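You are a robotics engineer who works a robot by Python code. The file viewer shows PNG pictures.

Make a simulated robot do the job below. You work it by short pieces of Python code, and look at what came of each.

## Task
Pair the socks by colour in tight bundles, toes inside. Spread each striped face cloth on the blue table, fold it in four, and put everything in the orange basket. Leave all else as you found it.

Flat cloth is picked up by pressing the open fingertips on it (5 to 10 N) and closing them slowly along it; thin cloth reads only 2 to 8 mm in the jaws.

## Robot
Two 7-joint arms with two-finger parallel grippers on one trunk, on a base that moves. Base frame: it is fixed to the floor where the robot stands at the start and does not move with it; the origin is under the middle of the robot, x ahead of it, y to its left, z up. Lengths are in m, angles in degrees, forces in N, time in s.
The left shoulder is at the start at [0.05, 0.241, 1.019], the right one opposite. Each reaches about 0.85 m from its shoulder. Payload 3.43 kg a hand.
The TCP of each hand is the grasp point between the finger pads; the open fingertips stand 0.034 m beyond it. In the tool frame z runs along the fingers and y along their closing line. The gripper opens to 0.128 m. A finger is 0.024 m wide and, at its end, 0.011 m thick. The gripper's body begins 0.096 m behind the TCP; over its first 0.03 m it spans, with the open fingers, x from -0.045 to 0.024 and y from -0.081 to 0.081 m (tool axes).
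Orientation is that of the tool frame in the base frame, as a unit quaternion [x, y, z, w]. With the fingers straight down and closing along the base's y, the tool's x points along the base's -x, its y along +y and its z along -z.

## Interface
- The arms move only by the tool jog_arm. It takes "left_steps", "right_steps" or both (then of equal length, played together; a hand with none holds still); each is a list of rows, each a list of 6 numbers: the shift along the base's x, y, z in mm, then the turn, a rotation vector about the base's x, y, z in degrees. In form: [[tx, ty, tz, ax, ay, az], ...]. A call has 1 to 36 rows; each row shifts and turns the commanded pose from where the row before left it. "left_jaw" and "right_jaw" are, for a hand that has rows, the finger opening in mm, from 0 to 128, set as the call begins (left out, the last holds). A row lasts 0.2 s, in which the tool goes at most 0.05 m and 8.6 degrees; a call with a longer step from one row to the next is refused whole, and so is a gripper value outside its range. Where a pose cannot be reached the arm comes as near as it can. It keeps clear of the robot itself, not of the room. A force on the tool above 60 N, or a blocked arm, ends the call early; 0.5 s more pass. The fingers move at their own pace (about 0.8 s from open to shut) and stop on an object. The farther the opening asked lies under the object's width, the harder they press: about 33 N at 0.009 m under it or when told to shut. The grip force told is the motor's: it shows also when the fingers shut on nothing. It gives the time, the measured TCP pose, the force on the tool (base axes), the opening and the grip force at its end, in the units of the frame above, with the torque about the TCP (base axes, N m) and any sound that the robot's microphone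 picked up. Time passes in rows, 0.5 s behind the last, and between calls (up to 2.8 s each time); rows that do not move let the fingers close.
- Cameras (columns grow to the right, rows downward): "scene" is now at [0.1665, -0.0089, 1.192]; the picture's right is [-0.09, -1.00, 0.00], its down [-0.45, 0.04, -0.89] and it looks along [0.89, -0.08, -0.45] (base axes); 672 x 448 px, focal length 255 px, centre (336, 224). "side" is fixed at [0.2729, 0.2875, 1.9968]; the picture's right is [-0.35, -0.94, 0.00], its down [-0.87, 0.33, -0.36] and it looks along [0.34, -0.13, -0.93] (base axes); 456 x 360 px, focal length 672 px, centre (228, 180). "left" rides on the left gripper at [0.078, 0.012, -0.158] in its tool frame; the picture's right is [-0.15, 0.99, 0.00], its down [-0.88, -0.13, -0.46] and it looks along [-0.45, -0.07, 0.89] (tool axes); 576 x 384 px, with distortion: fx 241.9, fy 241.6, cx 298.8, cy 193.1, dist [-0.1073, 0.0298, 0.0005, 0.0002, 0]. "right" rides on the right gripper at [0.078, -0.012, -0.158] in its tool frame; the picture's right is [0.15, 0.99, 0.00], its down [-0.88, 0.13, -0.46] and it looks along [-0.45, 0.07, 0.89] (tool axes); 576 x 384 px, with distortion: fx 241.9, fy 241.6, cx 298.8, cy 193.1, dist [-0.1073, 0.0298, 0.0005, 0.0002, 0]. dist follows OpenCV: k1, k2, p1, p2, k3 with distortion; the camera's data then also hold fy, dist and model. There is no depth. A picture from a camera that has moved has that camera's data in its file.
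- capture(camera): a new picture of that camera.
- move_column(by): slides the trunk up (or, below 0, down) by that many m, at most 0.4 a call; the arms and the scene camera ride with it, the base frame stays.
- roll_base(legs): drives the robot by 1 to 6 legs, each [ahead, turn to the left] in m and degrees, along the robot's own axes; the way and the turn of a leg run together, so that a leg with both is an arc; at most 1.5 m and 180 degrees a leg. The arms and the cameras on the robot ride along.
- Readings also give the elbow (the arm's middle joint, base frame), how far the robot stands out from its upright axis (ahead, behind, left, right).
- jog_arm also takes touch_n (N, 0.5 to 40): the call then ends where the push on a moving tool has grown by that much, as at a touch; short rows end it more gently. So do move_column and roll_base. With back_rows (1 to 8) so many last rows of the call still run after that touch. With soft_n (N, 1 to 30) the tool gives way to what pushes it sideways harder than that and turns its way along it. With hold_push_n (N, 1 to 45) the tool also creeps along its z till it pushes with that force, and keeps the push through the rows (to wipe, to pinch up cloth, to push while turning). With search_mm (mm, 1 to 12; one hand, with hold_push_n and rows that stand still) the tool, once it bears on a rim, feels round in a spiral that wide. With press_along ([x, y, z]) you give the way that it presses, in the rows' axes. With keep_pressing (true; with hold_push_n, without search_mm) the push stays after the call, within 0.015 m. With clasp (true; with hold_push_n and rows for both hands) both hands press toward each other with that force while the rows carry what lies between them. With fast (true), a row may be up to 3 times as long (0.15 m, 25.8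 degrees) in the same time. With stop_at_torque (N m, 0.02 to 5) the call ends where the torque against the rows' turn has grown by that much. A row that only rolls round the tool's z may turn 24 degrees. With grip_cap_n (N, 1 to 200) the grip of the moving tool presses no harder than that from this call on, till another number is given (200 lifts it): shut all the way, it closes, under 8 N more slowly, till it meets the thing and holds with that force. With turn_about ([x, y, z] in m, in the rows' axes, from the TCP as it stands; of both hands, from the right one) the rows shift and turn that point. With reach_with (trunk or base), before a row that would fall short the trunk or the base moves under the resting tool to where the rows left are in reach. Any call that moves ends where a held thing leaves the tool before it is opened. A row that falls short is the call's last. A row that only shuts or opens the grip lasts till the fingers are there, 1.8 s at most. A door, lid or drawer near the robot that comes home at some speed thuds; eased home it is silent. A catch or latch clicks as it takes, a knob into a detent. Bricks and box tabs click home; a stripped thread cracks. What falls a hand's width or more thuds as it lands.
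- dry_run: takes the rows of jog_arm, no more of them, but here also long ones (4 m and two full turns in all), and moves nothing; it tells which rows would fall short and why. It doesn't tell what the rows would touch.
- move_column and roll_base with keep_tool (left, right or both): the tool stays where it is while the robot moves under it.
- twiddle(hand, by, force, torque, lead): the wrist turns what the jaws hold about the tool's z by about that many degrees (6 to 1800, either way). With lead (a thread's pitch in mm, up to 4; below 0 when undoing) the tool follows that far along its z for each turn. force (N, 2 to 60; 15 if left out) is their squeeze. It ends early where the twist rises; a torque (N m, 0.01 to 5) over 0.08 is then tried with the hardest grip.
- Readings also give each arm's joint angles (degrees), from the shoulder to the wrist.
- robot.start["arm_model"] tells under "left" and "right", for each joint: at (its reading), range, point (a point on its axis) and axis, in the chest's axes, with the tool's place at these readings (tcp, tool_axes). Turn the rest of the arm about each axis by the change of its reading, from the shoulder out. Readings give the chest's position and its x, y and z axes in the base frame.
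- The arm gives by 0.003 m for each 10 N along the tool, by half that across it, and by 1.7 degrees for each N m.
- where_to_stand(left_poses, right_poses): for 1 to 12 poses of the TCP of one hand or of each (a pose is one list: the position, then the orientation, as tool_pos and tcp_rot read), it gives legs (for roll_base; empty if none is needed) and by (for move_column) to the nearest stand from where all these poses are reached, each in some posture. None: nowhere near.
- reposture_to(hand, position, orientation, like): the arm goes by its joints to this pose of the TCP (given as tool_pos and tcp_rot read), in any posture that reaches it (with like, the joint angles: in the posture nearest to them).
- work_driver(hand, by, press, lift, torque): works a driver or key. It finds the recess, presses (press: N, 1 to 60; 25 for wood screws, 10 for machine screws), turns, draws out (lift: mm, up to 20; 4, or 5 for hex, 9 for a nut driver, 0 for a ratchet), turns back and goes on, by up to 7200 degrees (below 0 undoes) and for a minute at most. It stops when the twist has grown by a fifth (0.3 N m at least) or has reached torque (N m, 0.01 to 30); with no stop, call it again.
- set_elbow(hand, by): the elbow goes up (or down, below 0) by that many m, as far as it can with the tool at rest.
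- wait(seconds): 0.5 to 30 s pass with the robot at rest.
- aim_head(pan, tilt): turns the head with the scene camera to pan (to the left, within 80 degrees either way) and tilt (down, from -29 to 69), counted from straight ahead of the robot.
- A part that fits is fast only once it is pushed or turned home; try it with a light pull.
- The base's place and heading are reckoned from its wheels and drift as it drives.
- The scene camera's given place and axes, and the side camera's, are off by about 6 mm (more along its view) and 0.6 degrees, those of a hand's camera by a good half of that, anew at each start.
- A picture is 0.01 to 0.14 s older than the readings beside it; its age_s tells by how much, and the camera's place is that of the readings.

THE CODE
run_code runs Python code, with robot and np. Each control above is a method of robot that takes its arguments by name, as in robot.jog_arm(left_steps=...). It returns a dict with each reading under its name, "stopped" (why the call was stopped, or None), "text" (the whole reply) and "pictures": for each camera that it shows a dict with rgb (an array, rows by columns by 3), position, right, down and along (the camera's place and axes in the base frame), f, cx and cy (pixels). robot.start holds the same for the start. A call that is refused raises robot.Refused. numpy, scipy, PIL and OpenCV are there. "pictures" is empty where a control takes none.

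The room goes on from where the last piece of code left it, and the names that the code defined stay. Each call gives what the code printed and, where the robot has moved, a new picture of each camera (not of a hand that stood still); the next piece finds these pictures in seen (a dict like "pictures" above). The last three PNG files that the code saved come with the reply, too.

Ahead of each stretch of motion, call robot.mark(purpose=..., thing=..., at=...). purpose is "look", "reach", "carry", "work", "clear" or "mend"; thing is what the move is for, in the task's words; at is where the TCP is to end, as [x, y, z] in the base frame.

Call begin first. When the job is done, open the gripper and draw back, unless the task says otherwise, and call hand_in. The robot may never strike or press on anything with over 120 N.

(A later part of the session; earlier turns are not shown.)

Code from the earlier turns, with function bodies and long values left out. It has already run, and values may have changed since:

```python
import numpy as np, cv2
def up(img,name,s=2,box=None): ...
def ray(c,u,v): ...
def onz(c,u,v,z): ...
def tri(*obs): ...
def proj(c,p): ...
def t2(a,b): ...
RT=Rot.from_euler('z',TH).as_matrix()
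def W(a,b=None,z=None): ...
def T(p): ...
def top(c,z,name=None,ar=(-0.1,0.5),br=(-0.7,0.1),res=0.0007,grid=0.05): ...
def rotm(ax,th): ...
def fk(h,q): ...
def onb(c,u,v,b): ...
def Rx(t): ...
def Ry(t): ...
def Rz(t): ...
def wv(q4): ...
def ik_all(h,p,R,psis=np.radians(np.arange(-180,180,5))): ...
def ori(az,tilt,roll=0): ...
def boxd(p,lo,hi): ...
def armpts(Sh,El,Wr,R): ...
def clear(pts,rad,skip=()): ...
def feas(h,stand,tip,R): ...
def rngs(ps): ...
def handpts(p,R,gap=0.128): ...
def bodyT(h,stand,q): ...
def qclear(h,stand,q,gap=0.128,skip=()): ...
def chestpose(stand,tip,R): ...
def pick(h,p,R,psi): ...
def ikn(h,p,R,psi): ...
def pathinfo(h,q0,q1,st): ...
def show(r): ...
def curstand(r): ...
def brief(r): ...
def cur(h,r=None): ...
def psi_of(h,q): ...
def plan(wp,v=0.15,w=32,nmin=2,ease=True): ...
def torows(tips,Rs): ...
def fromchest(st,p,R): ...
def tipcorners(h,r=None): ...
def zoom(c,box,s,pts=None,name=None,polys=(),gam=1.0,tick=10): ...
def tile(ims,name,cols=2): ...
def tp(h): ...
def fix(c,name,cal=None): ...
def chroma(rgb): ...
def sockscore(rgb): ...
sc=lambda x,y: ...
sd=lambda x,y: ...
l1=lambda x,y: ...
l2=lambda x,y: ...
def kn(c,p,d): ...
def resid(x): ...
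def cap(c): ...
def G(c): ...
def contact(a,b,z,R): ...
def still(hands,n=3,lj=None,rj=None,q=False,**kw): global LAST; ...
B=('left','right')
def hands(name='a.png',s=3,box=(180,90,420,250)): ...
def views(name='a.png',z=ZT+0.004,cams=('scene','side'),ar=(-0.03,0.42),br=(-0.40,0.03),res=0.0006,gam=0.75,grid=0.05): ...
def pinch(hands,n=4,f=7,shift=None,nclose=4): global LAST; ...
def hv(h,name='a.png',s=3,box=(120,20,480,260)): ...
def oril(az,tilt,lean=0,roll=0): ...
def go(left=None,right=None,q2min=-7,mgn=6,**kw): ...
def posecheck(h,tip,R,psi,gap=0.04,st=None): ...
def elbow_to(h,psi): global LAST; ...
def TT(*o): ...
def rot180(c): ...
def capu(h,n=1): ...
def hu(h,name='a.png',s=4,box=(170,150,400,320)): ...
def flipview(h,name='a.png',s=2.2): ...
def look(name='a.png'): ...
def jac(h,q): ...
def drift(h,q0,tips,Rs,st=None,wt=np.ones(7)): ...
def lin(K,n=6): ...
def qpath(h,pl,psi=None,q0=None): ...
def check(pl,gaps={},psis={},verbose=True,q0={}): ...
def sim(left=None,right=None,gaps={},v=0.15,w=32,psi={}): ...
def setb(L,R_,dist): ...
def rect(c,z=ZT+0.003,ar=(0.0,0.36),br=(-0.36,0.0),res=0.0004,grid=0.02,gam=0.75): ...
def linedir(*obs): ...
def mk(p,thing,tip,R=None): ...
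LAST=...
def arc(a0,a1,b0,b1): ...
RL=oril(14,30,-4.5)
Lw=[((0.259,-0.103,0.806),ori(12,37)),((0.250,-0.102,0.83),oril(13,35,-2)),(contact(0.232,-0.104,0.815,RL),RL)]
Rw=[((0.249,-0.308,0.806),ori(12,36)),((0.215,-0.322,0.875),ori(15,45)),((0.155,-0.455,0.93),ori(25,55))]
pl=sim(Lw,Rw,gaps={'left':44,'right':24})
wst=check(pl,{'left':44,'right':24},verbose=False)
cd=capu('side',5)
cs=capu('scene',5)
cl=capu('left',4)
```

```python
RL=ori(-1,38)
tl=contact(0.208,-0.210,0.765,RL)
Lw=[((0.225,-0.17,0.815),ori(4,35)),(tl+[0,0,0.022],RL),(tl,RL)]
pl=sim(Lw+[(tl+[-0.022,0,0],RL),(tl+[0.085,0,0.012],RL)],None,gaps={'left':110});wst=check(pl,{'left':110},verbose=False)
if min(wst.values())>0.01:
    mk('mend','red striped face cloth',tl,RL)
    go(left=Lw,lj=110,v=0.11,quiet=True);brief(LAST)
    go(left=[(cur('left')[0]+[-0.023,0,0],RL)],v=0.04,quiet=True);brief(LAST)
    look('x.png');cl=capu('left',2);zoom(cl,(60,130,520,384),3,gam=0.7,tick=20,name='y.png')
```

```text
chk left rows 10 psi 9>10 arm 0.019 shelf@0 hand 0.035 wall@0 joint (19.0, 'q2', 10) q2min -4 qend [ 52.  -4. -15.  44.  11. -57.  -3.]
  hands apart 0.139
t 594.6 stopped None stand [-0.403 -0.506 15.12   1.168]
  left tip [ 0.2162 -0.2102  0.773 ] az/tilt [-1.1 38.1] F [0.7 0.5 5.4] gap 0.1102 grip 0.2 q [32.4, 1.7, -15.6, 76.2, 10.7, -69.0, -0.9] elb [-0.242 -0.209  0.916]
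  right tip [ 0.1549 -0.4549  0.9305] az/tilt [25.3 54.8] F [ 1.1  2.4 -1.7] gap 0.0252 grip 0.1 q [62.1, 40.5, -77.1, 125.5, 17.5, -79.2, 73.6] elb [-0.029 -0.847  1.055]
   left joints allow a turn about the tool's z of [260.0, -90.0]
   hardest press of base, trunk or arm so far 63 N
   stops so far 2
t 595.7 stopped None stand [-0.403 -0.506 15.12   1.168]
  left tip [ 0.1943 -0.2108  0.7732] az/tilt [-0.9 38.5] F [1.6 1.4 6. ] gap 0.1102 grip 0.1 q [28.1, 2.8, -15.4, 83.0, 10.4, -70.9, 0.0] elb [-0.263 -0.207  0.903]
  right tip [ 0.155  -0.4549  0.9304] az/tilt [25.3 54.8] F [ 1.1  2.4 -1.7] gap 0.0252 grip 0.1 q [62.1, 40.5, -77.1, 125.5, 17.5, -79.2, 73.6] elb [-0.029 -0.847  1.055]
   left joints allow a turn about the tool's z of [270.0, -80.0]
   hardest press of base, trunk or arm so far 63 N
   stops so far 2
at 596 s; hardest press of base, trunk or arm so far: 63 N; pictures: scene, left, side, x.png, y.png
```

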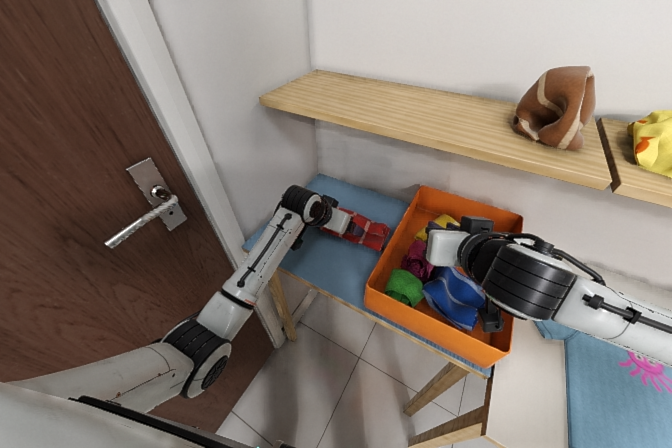

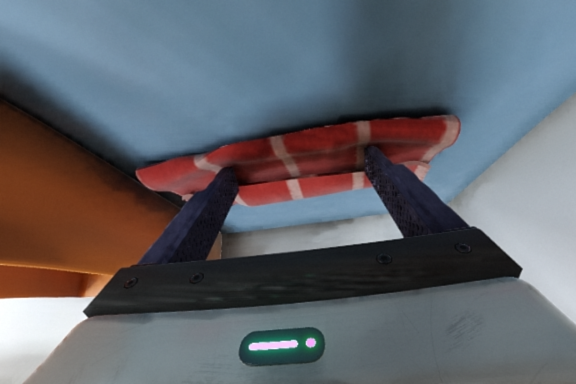

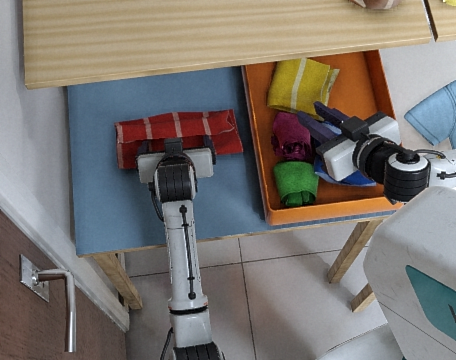

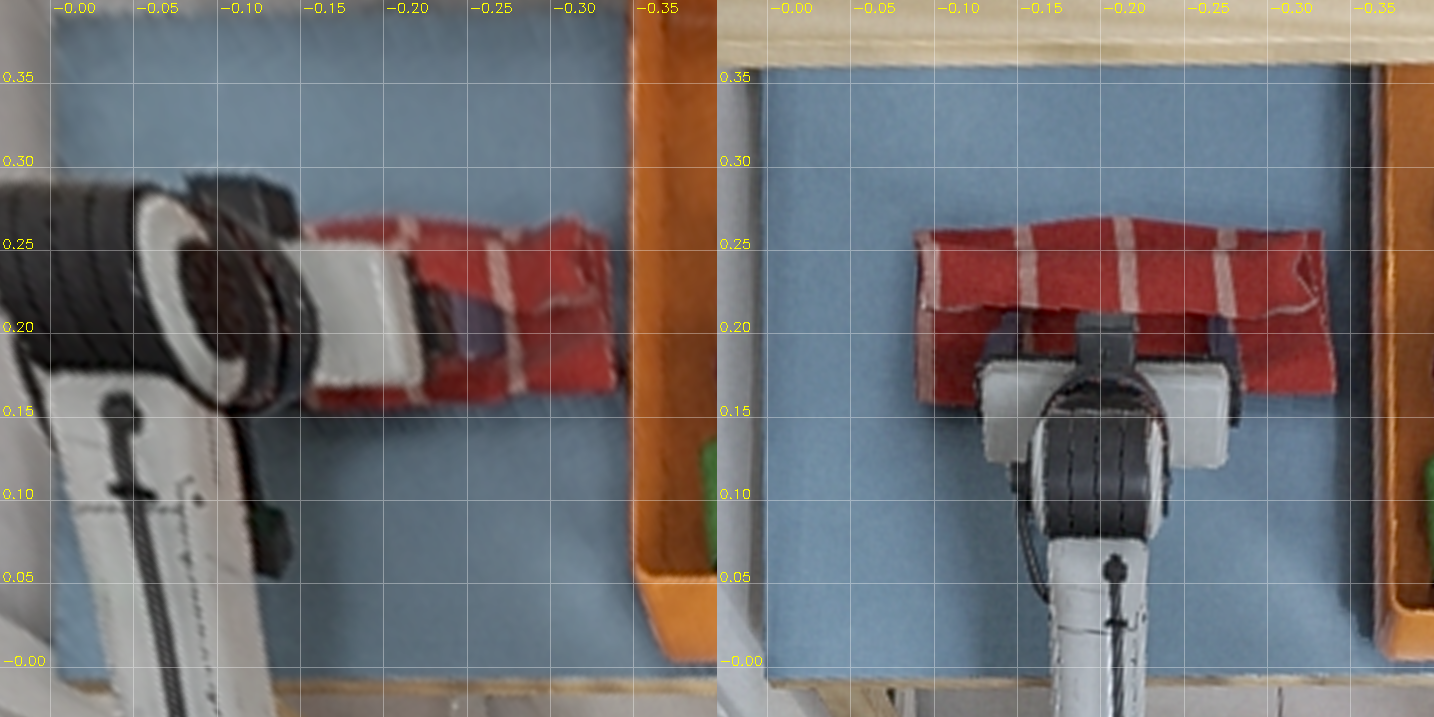

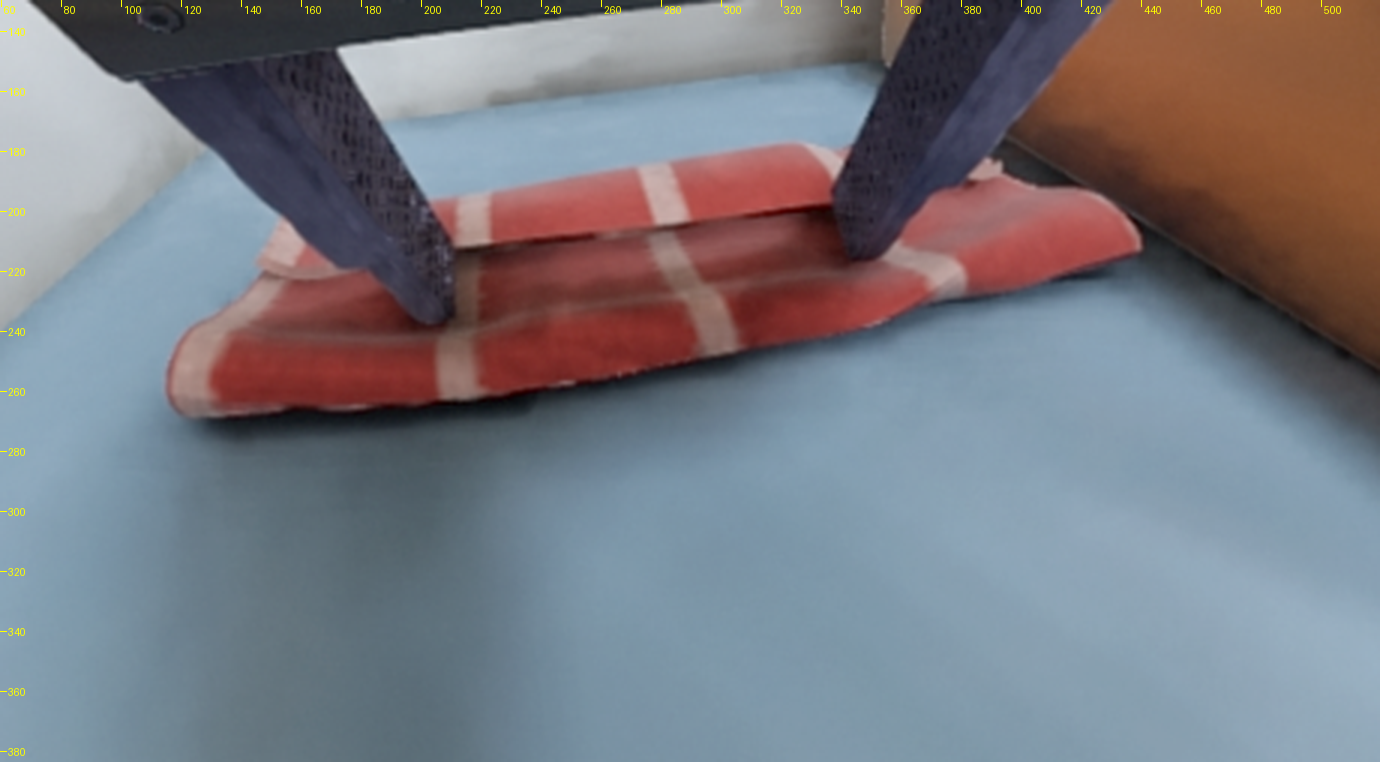

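```python
R1=ori(0,46);R2=ori(1,50)
Lw=[(contact(0.192,-0.21,0.7695,R1),R1),(contact(0.225,-0.21,0.7695,R2),R2),(contact(0.262,-0.21,0.773,R2),R2),(contact(0.275,-0.205,0.80,R2),R2)]
pl=sim(Lw,None,v=0.07);wst=check(pl,verbose=False)
if min(wst.values())>0.005:
    mk('mend','red striped face cloth',Lw[-1][0],R2)
    go(left=Lw,v=0.07,w=20,quiet=True);brief(LAST)
    look('x.png');cl=capu('left',2);zoom(cl,(30,130,560,384),2.7,gam=0.7,tick=20,name='y.png')
```

```text
chk left rows 10 psi 10>9 arm 0.083 shelf@10 hand 0.054 table@5 joint (22.2, 'q2', 8) q2min -1 qend [ 37.  -1. -15.  68.   8. -53.   0.]
  hands apart 0.137
t 598.3 stopped None stand [-0.403 -0.505 15.12   1.168]
  left tip [ 0.2799 -0.2042  0.8059] az/tilt [ 1.2 49.3] F [-1.6  1.6  0.4] gap 0.1102 grip 0.1 q [36.9, -0.6, -15.0, 67.5, 8.3, -54.2, 0.3] elb [-0.221 -0.215  0.931]
  right tip [ 0.1552 -0.4546  0.9303] az/tilt [25.3 54.8] F [ 1.1  2.4 -1.7] gap 0.0252 grip 0.0 q [62.1, 40.5, -77.1, 125.5, 17.5, -79.2, 73.6] elb [-0.029 -0.847  1.055]
   left joints allow a turn about the tool's z of [280.0, -70.0]
   hardest press of base, trunk or arm so far 63 N
   stops so far 2
at 598 s; hardest press of base, trunk or arm so far: 63 N; pictures: scene, left, side, x.png, y.png
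```

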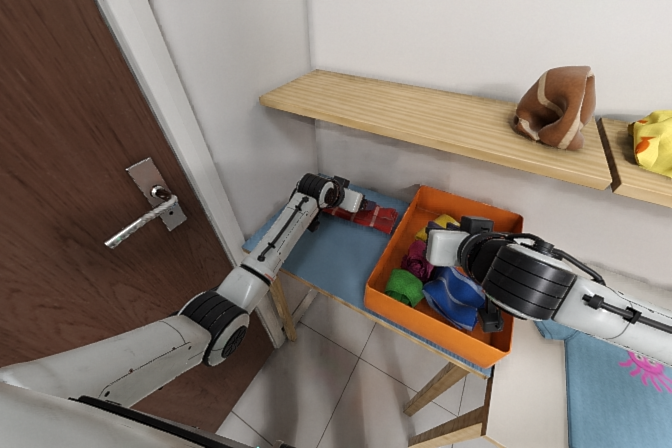

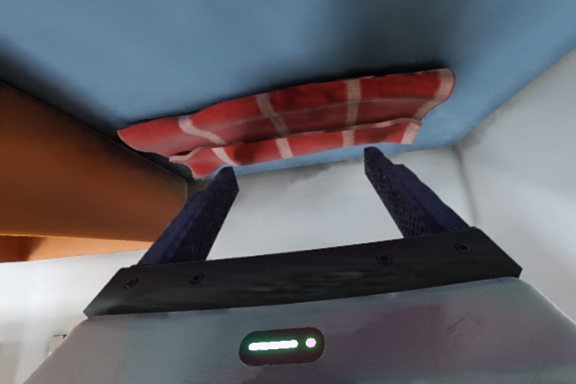

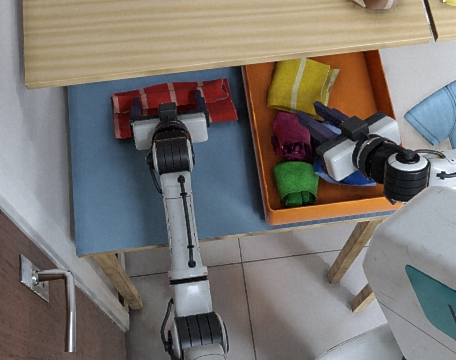

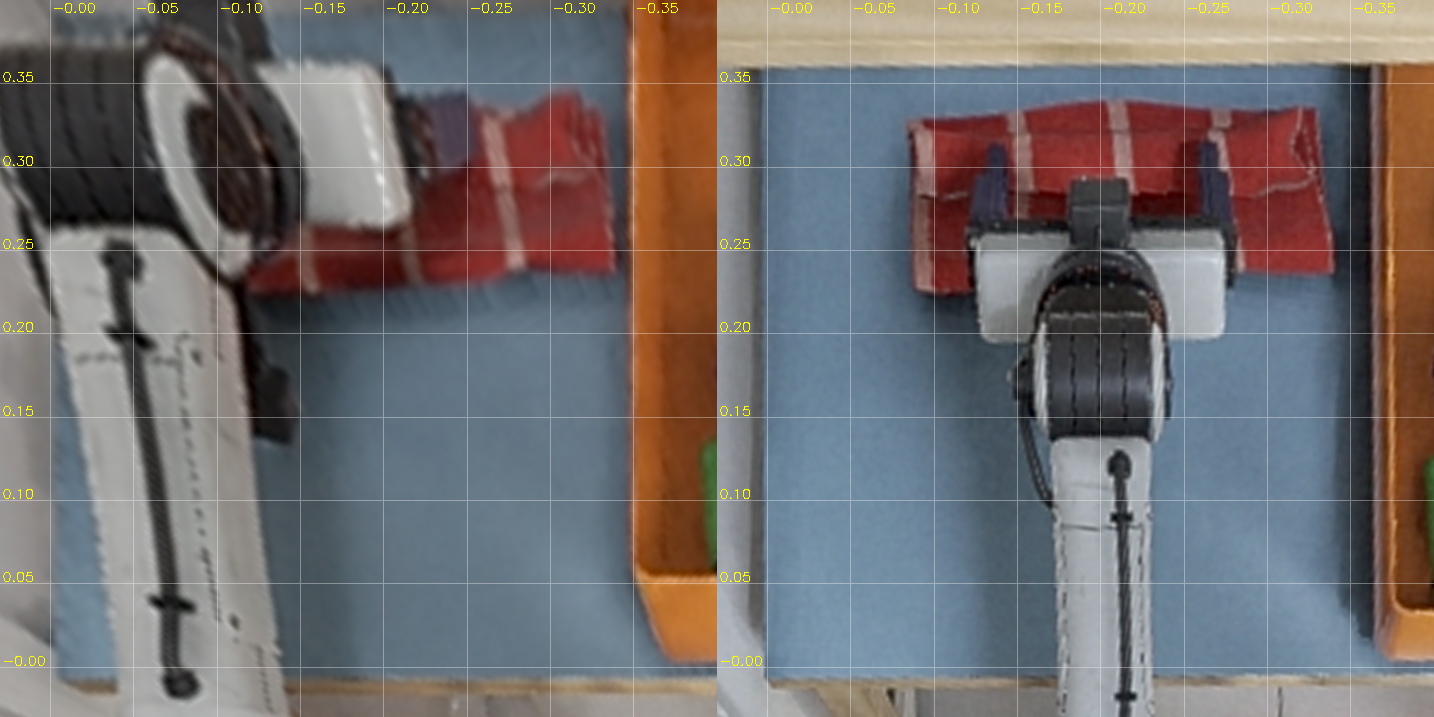

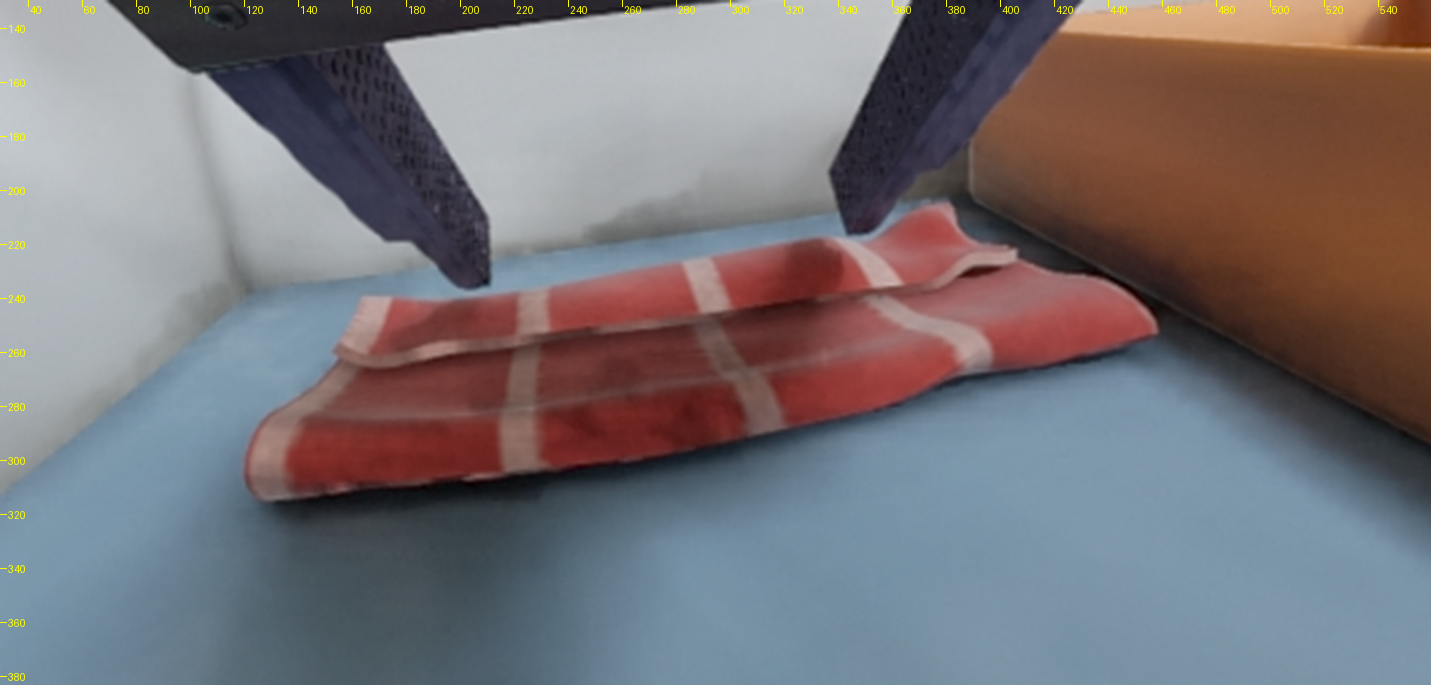

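```python
R1=ori(0,40)
tl=contact(0.258,-0.208,0.765,R1)
Lw=[(tl+[0.002,0,0.02],R1),(tl,R1)]
pl=sim(Lw+[(tl+[-0.11,0,0],R1)],None,v=0.07);wst=check(pl,verbose=False)
if min(wst.values())>0.005:
    mk('mend','red striped face cloth',tl+[-0.11,0,0],R1)
    go(left=Lw,v=0.08,quiet=True)
    go(left=[(cur('left')[0]+[-0.105,0,0],ori(-2,40))],v=0.09,quiet=True);brief(LAST)
    look('x.png')
```

```text
chk left rows 12 psi 9>11 arm 0.063 shelf@2 hand 0.078 bL@4 joint (21.7, 'q2', 3) q2min -1 qend [ 20.   5. -15.  94.  10. -72.   1.]
  hands apart 0.140
t 601.1 stopped None stand [-0.403 -0.506 15.12   1.168]
  left tip [ 0.1623 -0.2076  0.7737] az/tilt [-1.6 40.1] F [1.3 3.4 5.4] gap 0.1102 grip 0.1 q [21.6, 5.5, -14.8, 92.3, 11.7, -71.7, -0.8] elb [-0.297 -0.201  0.887]
  right tip [ 0.1552 -0.4551  0.9303] az/tilt [25.3 54.8] F [ 1.2  2.6 -1.6] gap 0.0252 grip 0.1 q [62.1, 40.5, -77.1, 125.5, 17.5, -79.1, 73.6] elb [-0.029 -0.847  1.055]
   left joints allow a turn about the tool's z of [280.0, -60.0]
   hardest press of base, trunk or arm so far 63 N
   stops so far 2
at 601 s; hardest press of base, trunk or arm so far: 63 N; pictures: scene, left, side, x.png
```

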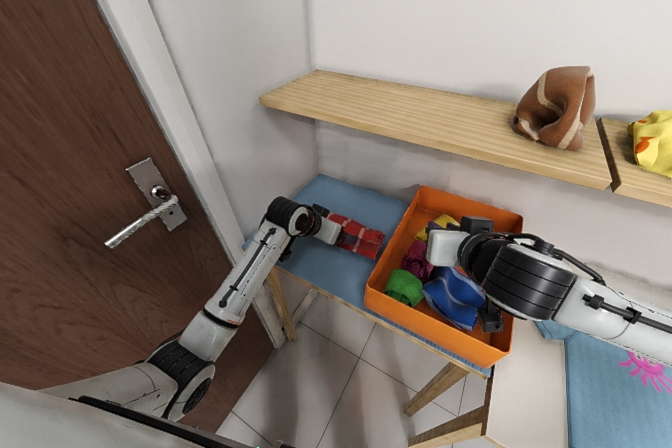

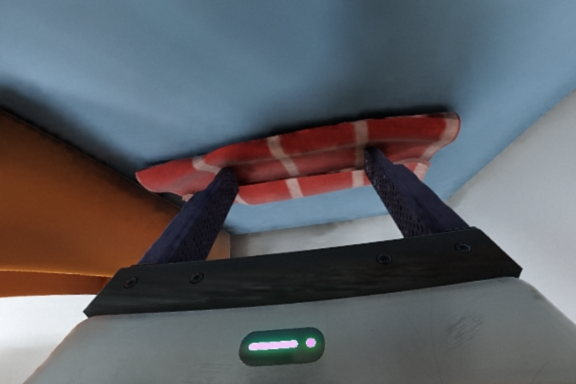

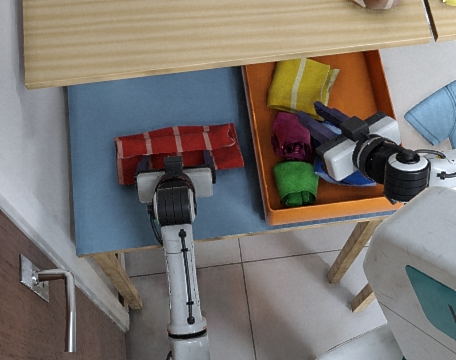

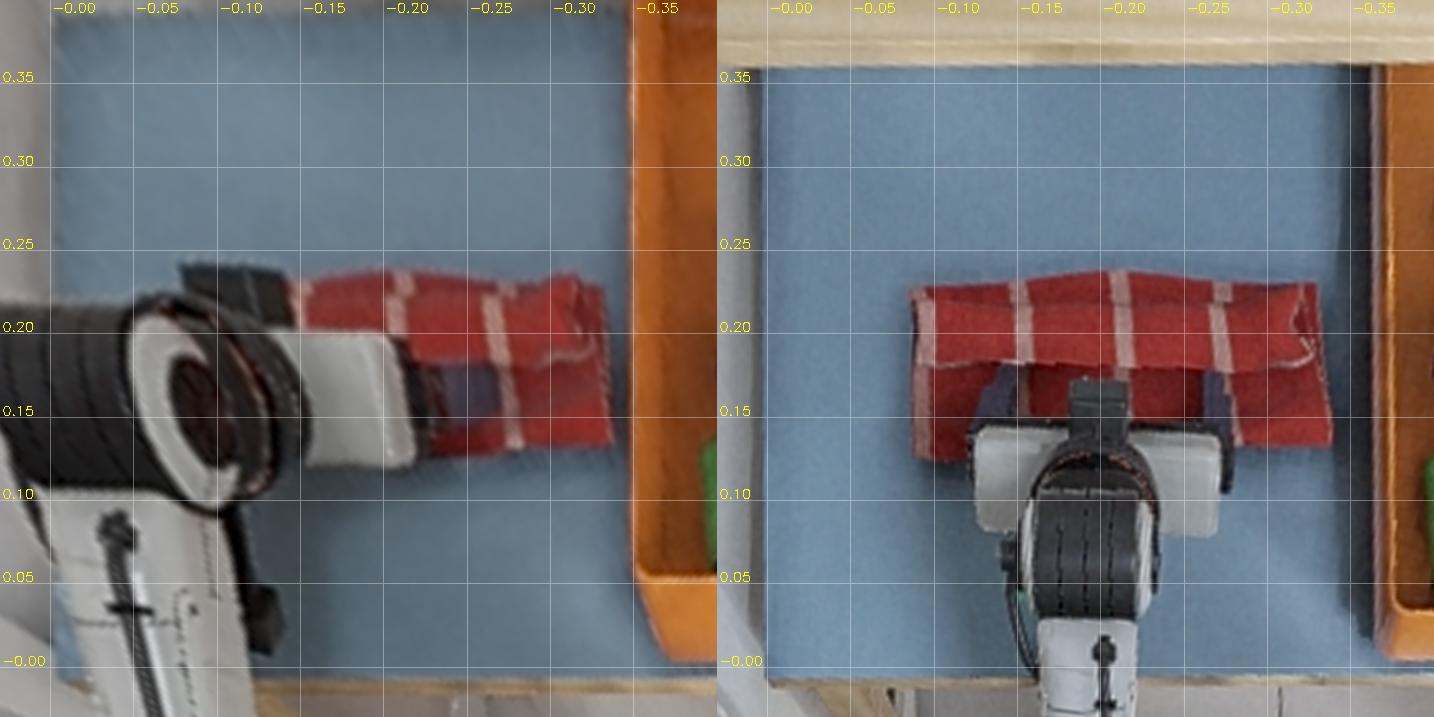

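```python
RL=ori(10,42);RR=ori(4,34)
tl=contact(0.184,-0.096,0.80,RL);tr=contact(0.192,-0.316,0.80,RR)
Lw=[((0.16,-0.205,0.80),ori(-1,40)),((0.172,-0.14,0.82),ori(6,41)),(tl+[0,0,0.006],RL),(tl,RL)]
Rw=[((0.158,-0.44,0.925),ori(23,53)),((0.175,-0.36,0.90),ori(14,44)),((0.192,-0.318,0.85),ori(7,37)),(tr,RR)]
pl=sim(Lw,Rw,gaps={'left':28,'right':26});wst=check(pl,{'left':28,'right':26},verbose=False)
if min(wst.values())>0.004:
    mk('mend','red striped face cloth',tl,RL)
    go(left=[Lw[0]],v=0.1,quiet=True)
    go(left=Lw[1:],right=Rw[1:],lj=28,rj=26,quiet=True);brief(LAST)
    cl=capu('left',3);cr=capu('right',3);cd=capu('side',2);cs=capu('scene',2)
    tile([zoom(cl,(200,180,400,360),4.8,gam=0.7,tick=10),zoom(cr,(160,180,360,360),4.8,gam=0.6,tick=10)],'y.png',2)
```

```text
chk left rows 9 psi 11>12 arm 0.034 handle@7 hand 0.040 wall@7 joint (28.5, 'q2', 2) q2min 5 qend [ 30.   9.  -7.  84.  11. -71.   2.]
  chk right rows 9 psi 74>63 arm 0.077 shelf@7 hand 0.011 bL@7 joint (18.5, 'q4', 0) q2min -4 qend [ 64.  -4. -76.  62.  27. -81.  76.]
  hands apart 0.048
t 604.4 stopped None stand [-0.403 -0.506 15.12   1.168]
  left tip [ 0.1922 -0.0947  0.8073] az/tilt [10.1 41.8] F [-0.4  1.9  1.7] gap 0.0401 grip 0.1 q [29.8, 9.0, -7.5, 84.0, 11.1, -70.8, 2.2] elb [-0.266 -0.171  0.912]
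  right tip [ 0.2006 -0.316   0.8058] az/tilt [ 4.  34.1] F [-0.6  2.7  1.7] gap 0.0252 grip 0.1 q [63.8, -3.5, -75.9, 62.3, 26.8, -81.3, 75.8] elb [-0.032 -0.616  1.036]
   left joints allow a turn about the tool's z of [270.0, -100.0]
   right joints allow a turn about the tool's z of [110.0, -270.0]
   hardest press of base, trunk or arm so far 63 N
   stops so far 2
at 604 s; hardest press of base, trunk or arm so far: 63 N; pictures: scene, right, left, side, y.png
```

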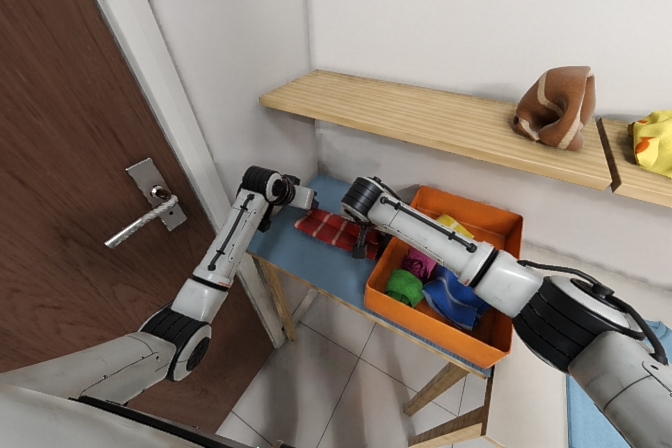

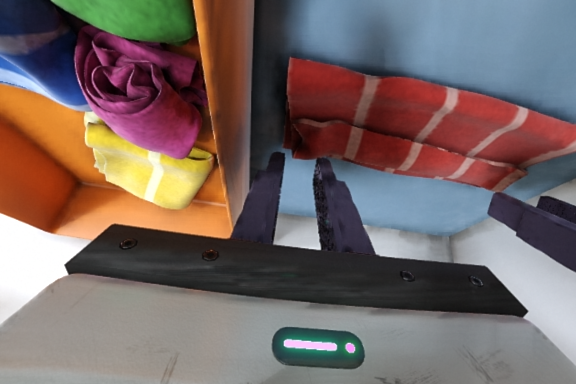

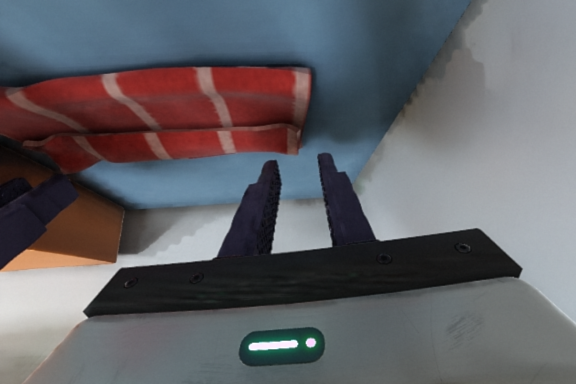

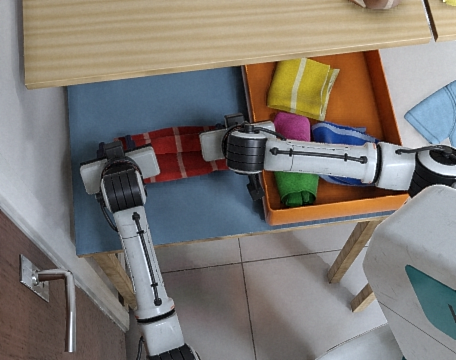

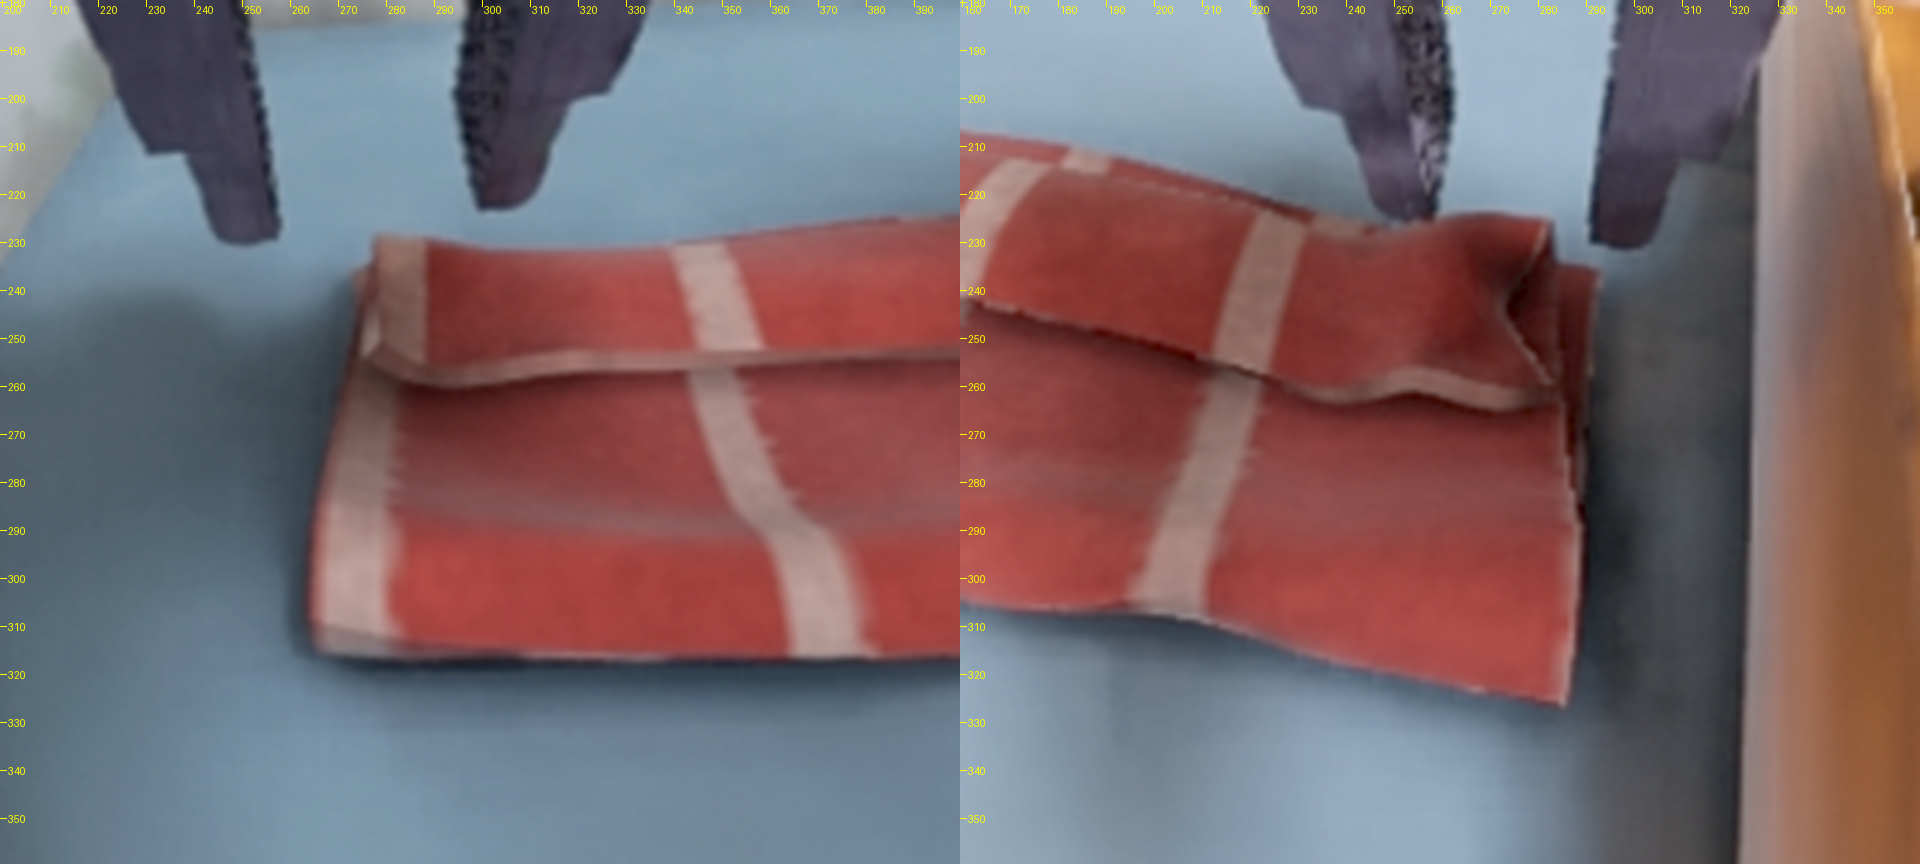

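```python
pl_=proj(cd,W(np.array([0.183,-0.089,0.765])))[0];pr_=proj(cd,W(np.array([0.192,-0.327,0.765])))[0]
print(TT((cl,276,252),(cd,*pl_)),TT((cr,284,261),(cd,*pr_)))
print(TT((cl,292,257.5),(cd,*proj(cd,W(np.array([0.18,-0.103,0.765])))[0])),TT((cr,254,258),(cd,*proj(cd,W(np.array([0.184,-0.305,0.765])))[0])))
for z in (0.768,0.772,0.776,0.78): print(z,T(onz(cl,276,252,z)).round(4),T(onz(cr,284,261,z)).round(4),T(onz(cl,272,262,z)).round(4),T(onz(cr,289,262,z)).round(4))
```

```text
(array([ 0.1769, -0.0923,  0.7792]), [0.0014, 0.0014]) (array([ 0.1935, -0.327 ,  0.7615]), [0.0003, 0.0003])
(array([ 0.1761, -0.1053,  0.7738]), [0.0013, 0.0013]) (array([ 0.1797, -0.3032,  0.7728]), [0.0016, 0.0016])
0.768 [ 0.1924 -0.0915  0.768 ] [ 0.1869 -0.327   0.768 ] [ 0.1781 -0.0891  0.768 ] [ 0.1869 -0.3315  0.768 ]
0.772 [ 0.1868 -0.0923  0.772 ] [ 0.1829 -0.3273  0.772 ] [ 0.173  -0.0899  0.772 ] [ 0.1829 -0.3316  0.772 ]
0.776 [ 0.1812 -0.0931  0.776 ] [ 0.1789 -0.3275  0.776 ] [ 0.1679 -0.0908  0.776 ] [ 0.1789 -0.3317  0.776 ]
0.78 [ 0.1757 -0.0938  0.78  ] [ 0.175  -0.3277  0.78  ] [ 0.1627 -0.0916  0.78  ] [ 0.1749 -0.3319  0.78  ]
at 604 s; hardest press of base, trunk or arm so far: 63 N; pictures: none, as the robot has not moved
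```

```python
tl=contact(0.186,-0.099,0.769,RL);tr=contact(0.188,-0.3195,0.7688,RR)
go(left=[(tl,RL)],right=[(tr,RR)],v=0.07,quiet=True);brief(LAST)
c0=capu('left',2);c1=capu('right',2)
dl=RT@(-0.008*RL[:,1])*1000;dr=RT@(0.008*RR[:,1])*1000
mkrows=lambda d:[[float(x) for x in np.r_[d*k,0,0,0]] for k in (0.3,0.4,0.3)]+[[0]*6]*2
LAST=robot.jog_arm(left_steps=mkrows(dl),right_steps=mkrows(dr),left_jaw=0,right_jaw=0);brief(LAST)
cl=capu('left',3);cr=capu('right',3)
tile([zoom(c0,(200,180,380,310),5,gam=0.7,tick=10),zoom(c1,(170,180,350,310),5,gam=0.6,tick=10),zoom(cl,(200,180,380,310),5,gam=0.7,tick=10),zoom(cr,(170,180,350,310),5,gam=0.6,tick=10)],'y.png',2)
```

```text
t 605.7 stopped None stand [-0.404 -0.506 15.126  1.168]
  left tip [ 0.1936 -0.097   0.7772] az/tilt [ 9.8 42.3] F [0.4 3.3 5.9] gap 0.0282 grip 0.1 q [27.9, 8.7, -7.9, 80.7, 11.0, -65.0, 1.4] elb [-0.274 -0.175  0.906]
  right tip [ 0.1971 -0.3182  0.7756] az/tilt [ 3.8 34. ] F [ 1.7 -0.4  2. ] gap 0.0252 grip 0.0 q [61.1, -3.9, -77.0, 60.0, 24.8, -78.2, 76.5] elb [-0.04  -0.616  1.023]
   left joints allow a turn about the tool's z of [270.0, -100.0]
   right joints allow a turn about the tool's z of [110.0, -270.0]
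   hardest press of base, trunk or arm so far 63 N
   stops so far 2
t 607.2 stopped None stand [-0.404 -0.506 15.12   1.168]
  left tip [ 0.1946 -0.1056  0.7775] az/tilt [ 9.9 42.3] F [0.8 2.8 2.9] gap 0.0051 grip 28.8 q [27.8, 7.9, -8.5, 81.1, 9.8, -65.3, 2.4] elb [-0.273 -0.179  0.905]
  right tip [ 0.1963 -0.3107  0.7763] az/tilt [ 3.6 33.8] F [ 1.4 -1.1  0.8] gap 0.0034 grip 18.6 q [61.4, -5.7, -76.8, 57.6, 24.8, -77.9, 76.1] elb [-0.043 -0.606  1.025]
   left joints allow a turn about the tool's z of [280.0, -100.0]
   right joints allow a turn about the tool's z of [110.0, -270.0]
   hardest press of base, trunk or arm so far 63 N
   stops so far 2
at 607 s; hardest press of base, trunk or arm so far: 63 N; pictures: scene, right, left, side, y.png
```

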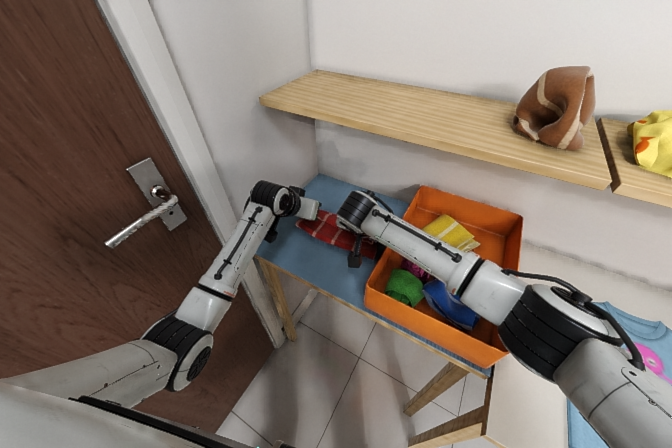

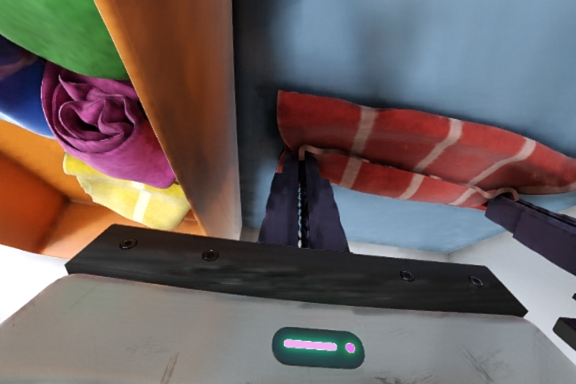

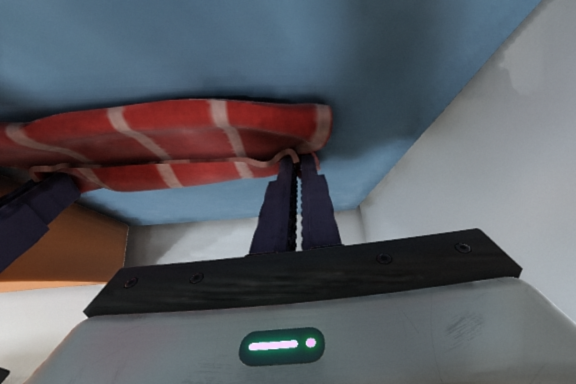

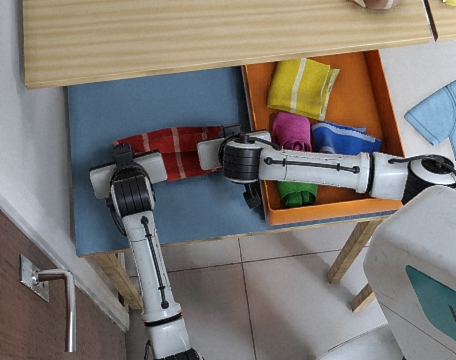

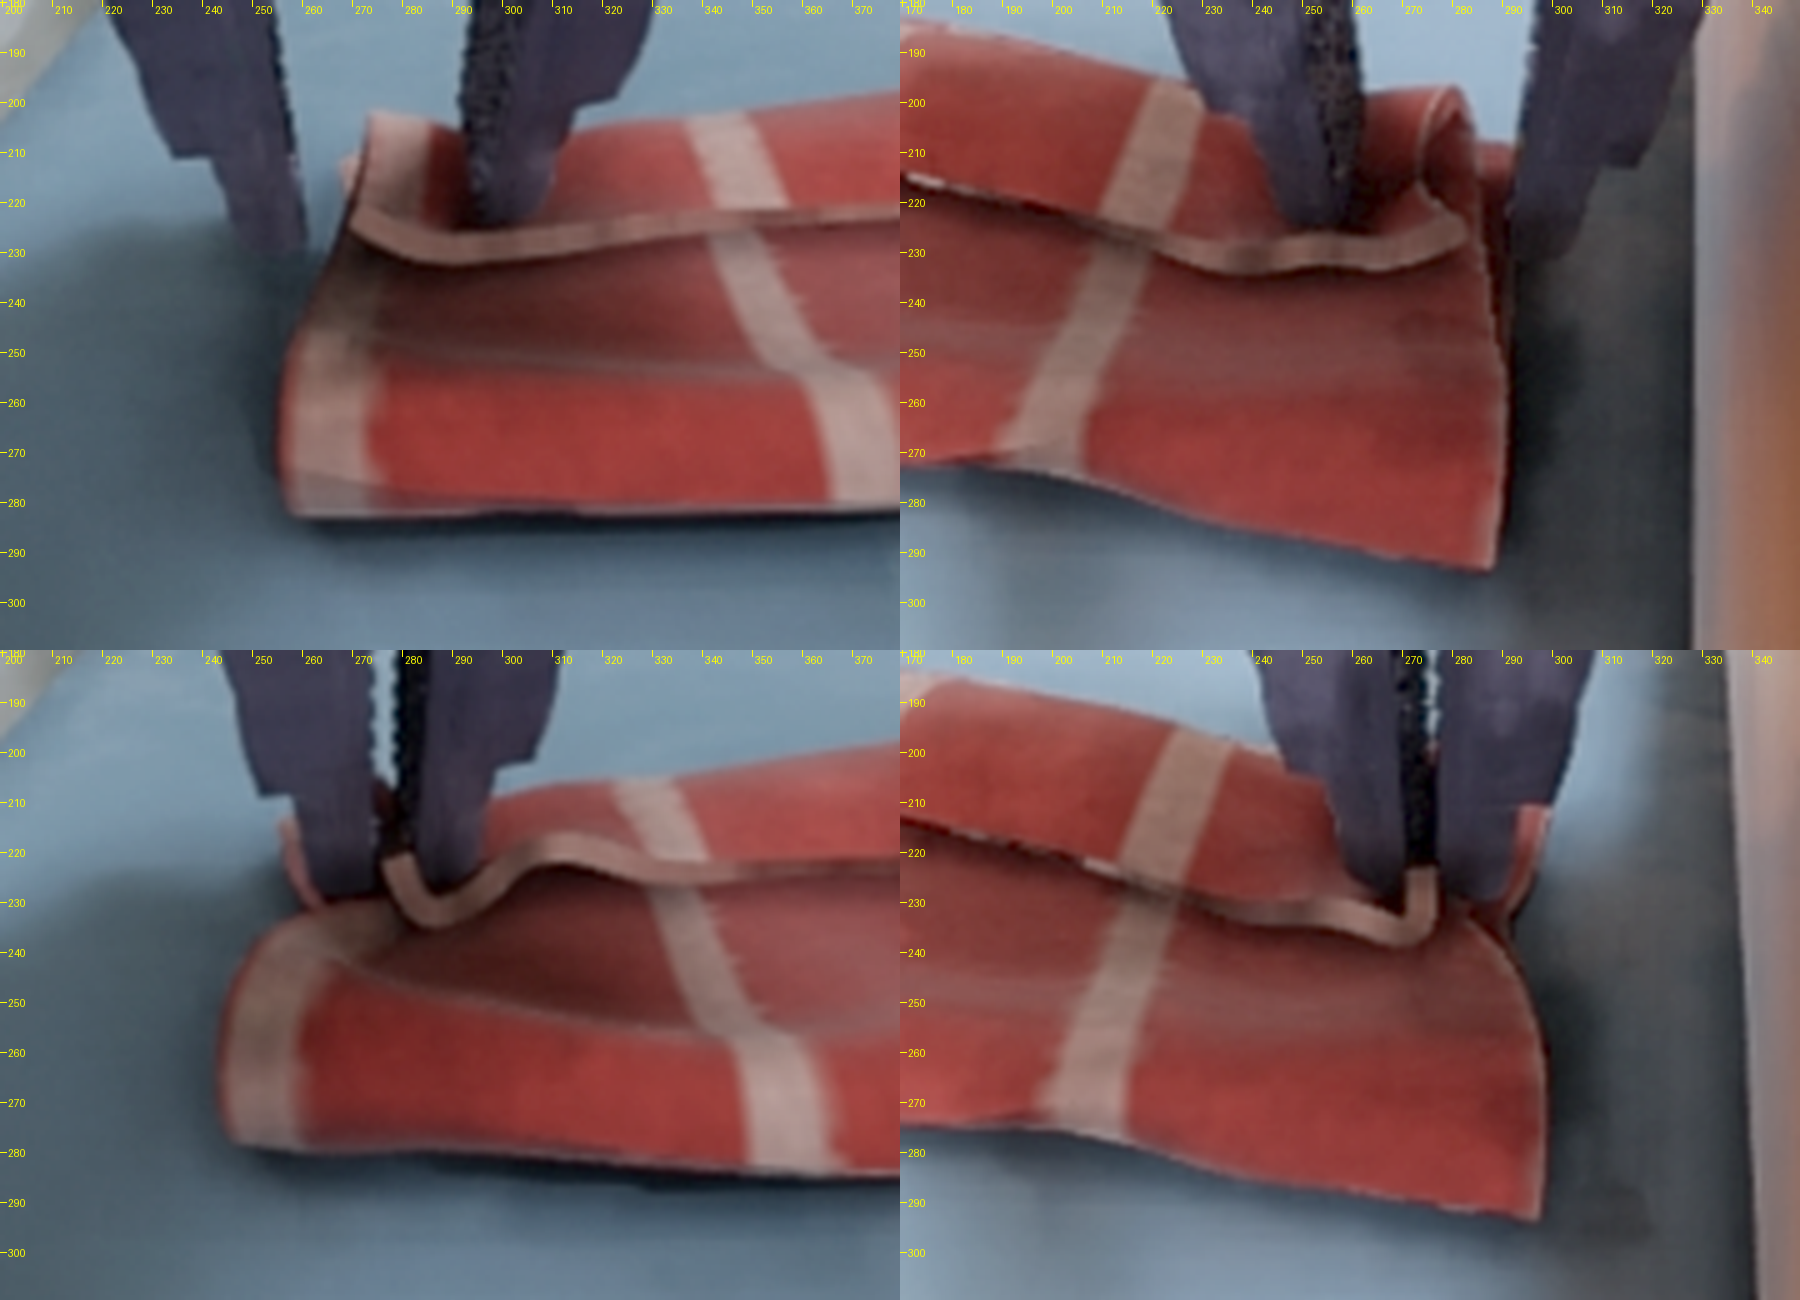

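```python
Lw=[((0.185,-0.104,0.815),ori(11,43)),((0.155,-0.103,0.845),ori(13,45)),((0.115,-0.103,0.848),ori(14,46))]
Rw=[((0.187,-0.311,0.813),ori(5,35)),((0.158,-0.311,0.843),ori(6,37)),((0.119,-0.311,0.846),ori(7,38))]
pl=sim(Lw,Rw,v=0.1);wst=check(pl,verbose=False)
if min(wst.values())>0.008:
    mk('mend','red striped face cloth',Lw[-1][0],Lw[-1][1])
    go(left=Lw,right=Rw,v=0.1,quiet=True);brief(LAST);look('x.png')
    cl=capu('left',2);cr=capu('right',2)
    tile([zoom(cl,(200,160,480,384),3.4,gam=0.7,tick=20),zoom(cr,(80,160,360,384),3.4,gam=0.6,tick=20)],'y.png',2)
```

```text
chk left rows 8 psi 12>12 arm 0.044 handle@3 hand 0.050 handle@8 joint (30.9, 'q2', 0) q2min 8 qend [ 17.  11.  -5. 109.   8. -79.   7.]
  chk right rows 8 psi 62>62 arm 0.057 bL@0 hand 0.027 bL@0 joint (17.3, 'q2', 0) q2min -6 qend [ 62.  -1. -78.  85.  22. -96.  84.]
  hands apart 0.031
t 609.3 stopped None stand [-0.403 -0.506 15.12   1.167]
  left tip [ 0.1154 -0.1028  0.8463] az/tilt [14.  45.3] F [1.3 1.4 1.7] gap 0.0051 grip 28.1 q [17.2, 10.9, -5.2, 108.9, 8.1, -79.7, 7.3] elb [-0.328 -0.176  0.882]
  right tip [ 0.1185 -0.3109  0.8446] az/tilt [ 7.3 38. ] F [ 0.9  1.1 -1.4] gap 0.0031 grip 33.0 q [62.7, -0.6, -79.4, 85.1, 23.4, -95.2, 85.1] elb [-0.031 -0.631  1.028]
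   left joints allow a turn about the tool's z of [280.0, -60.0]
   right joints allow a turn about the tool's z of [120.0, -290.0]
   hardest press of base, trunk or arm so far 63 N
   stops so far 2
at 609 s; hardest press of base, trunk or arm so far: 63 N; pictures: scene, right, left, side, x.png, y.png
```

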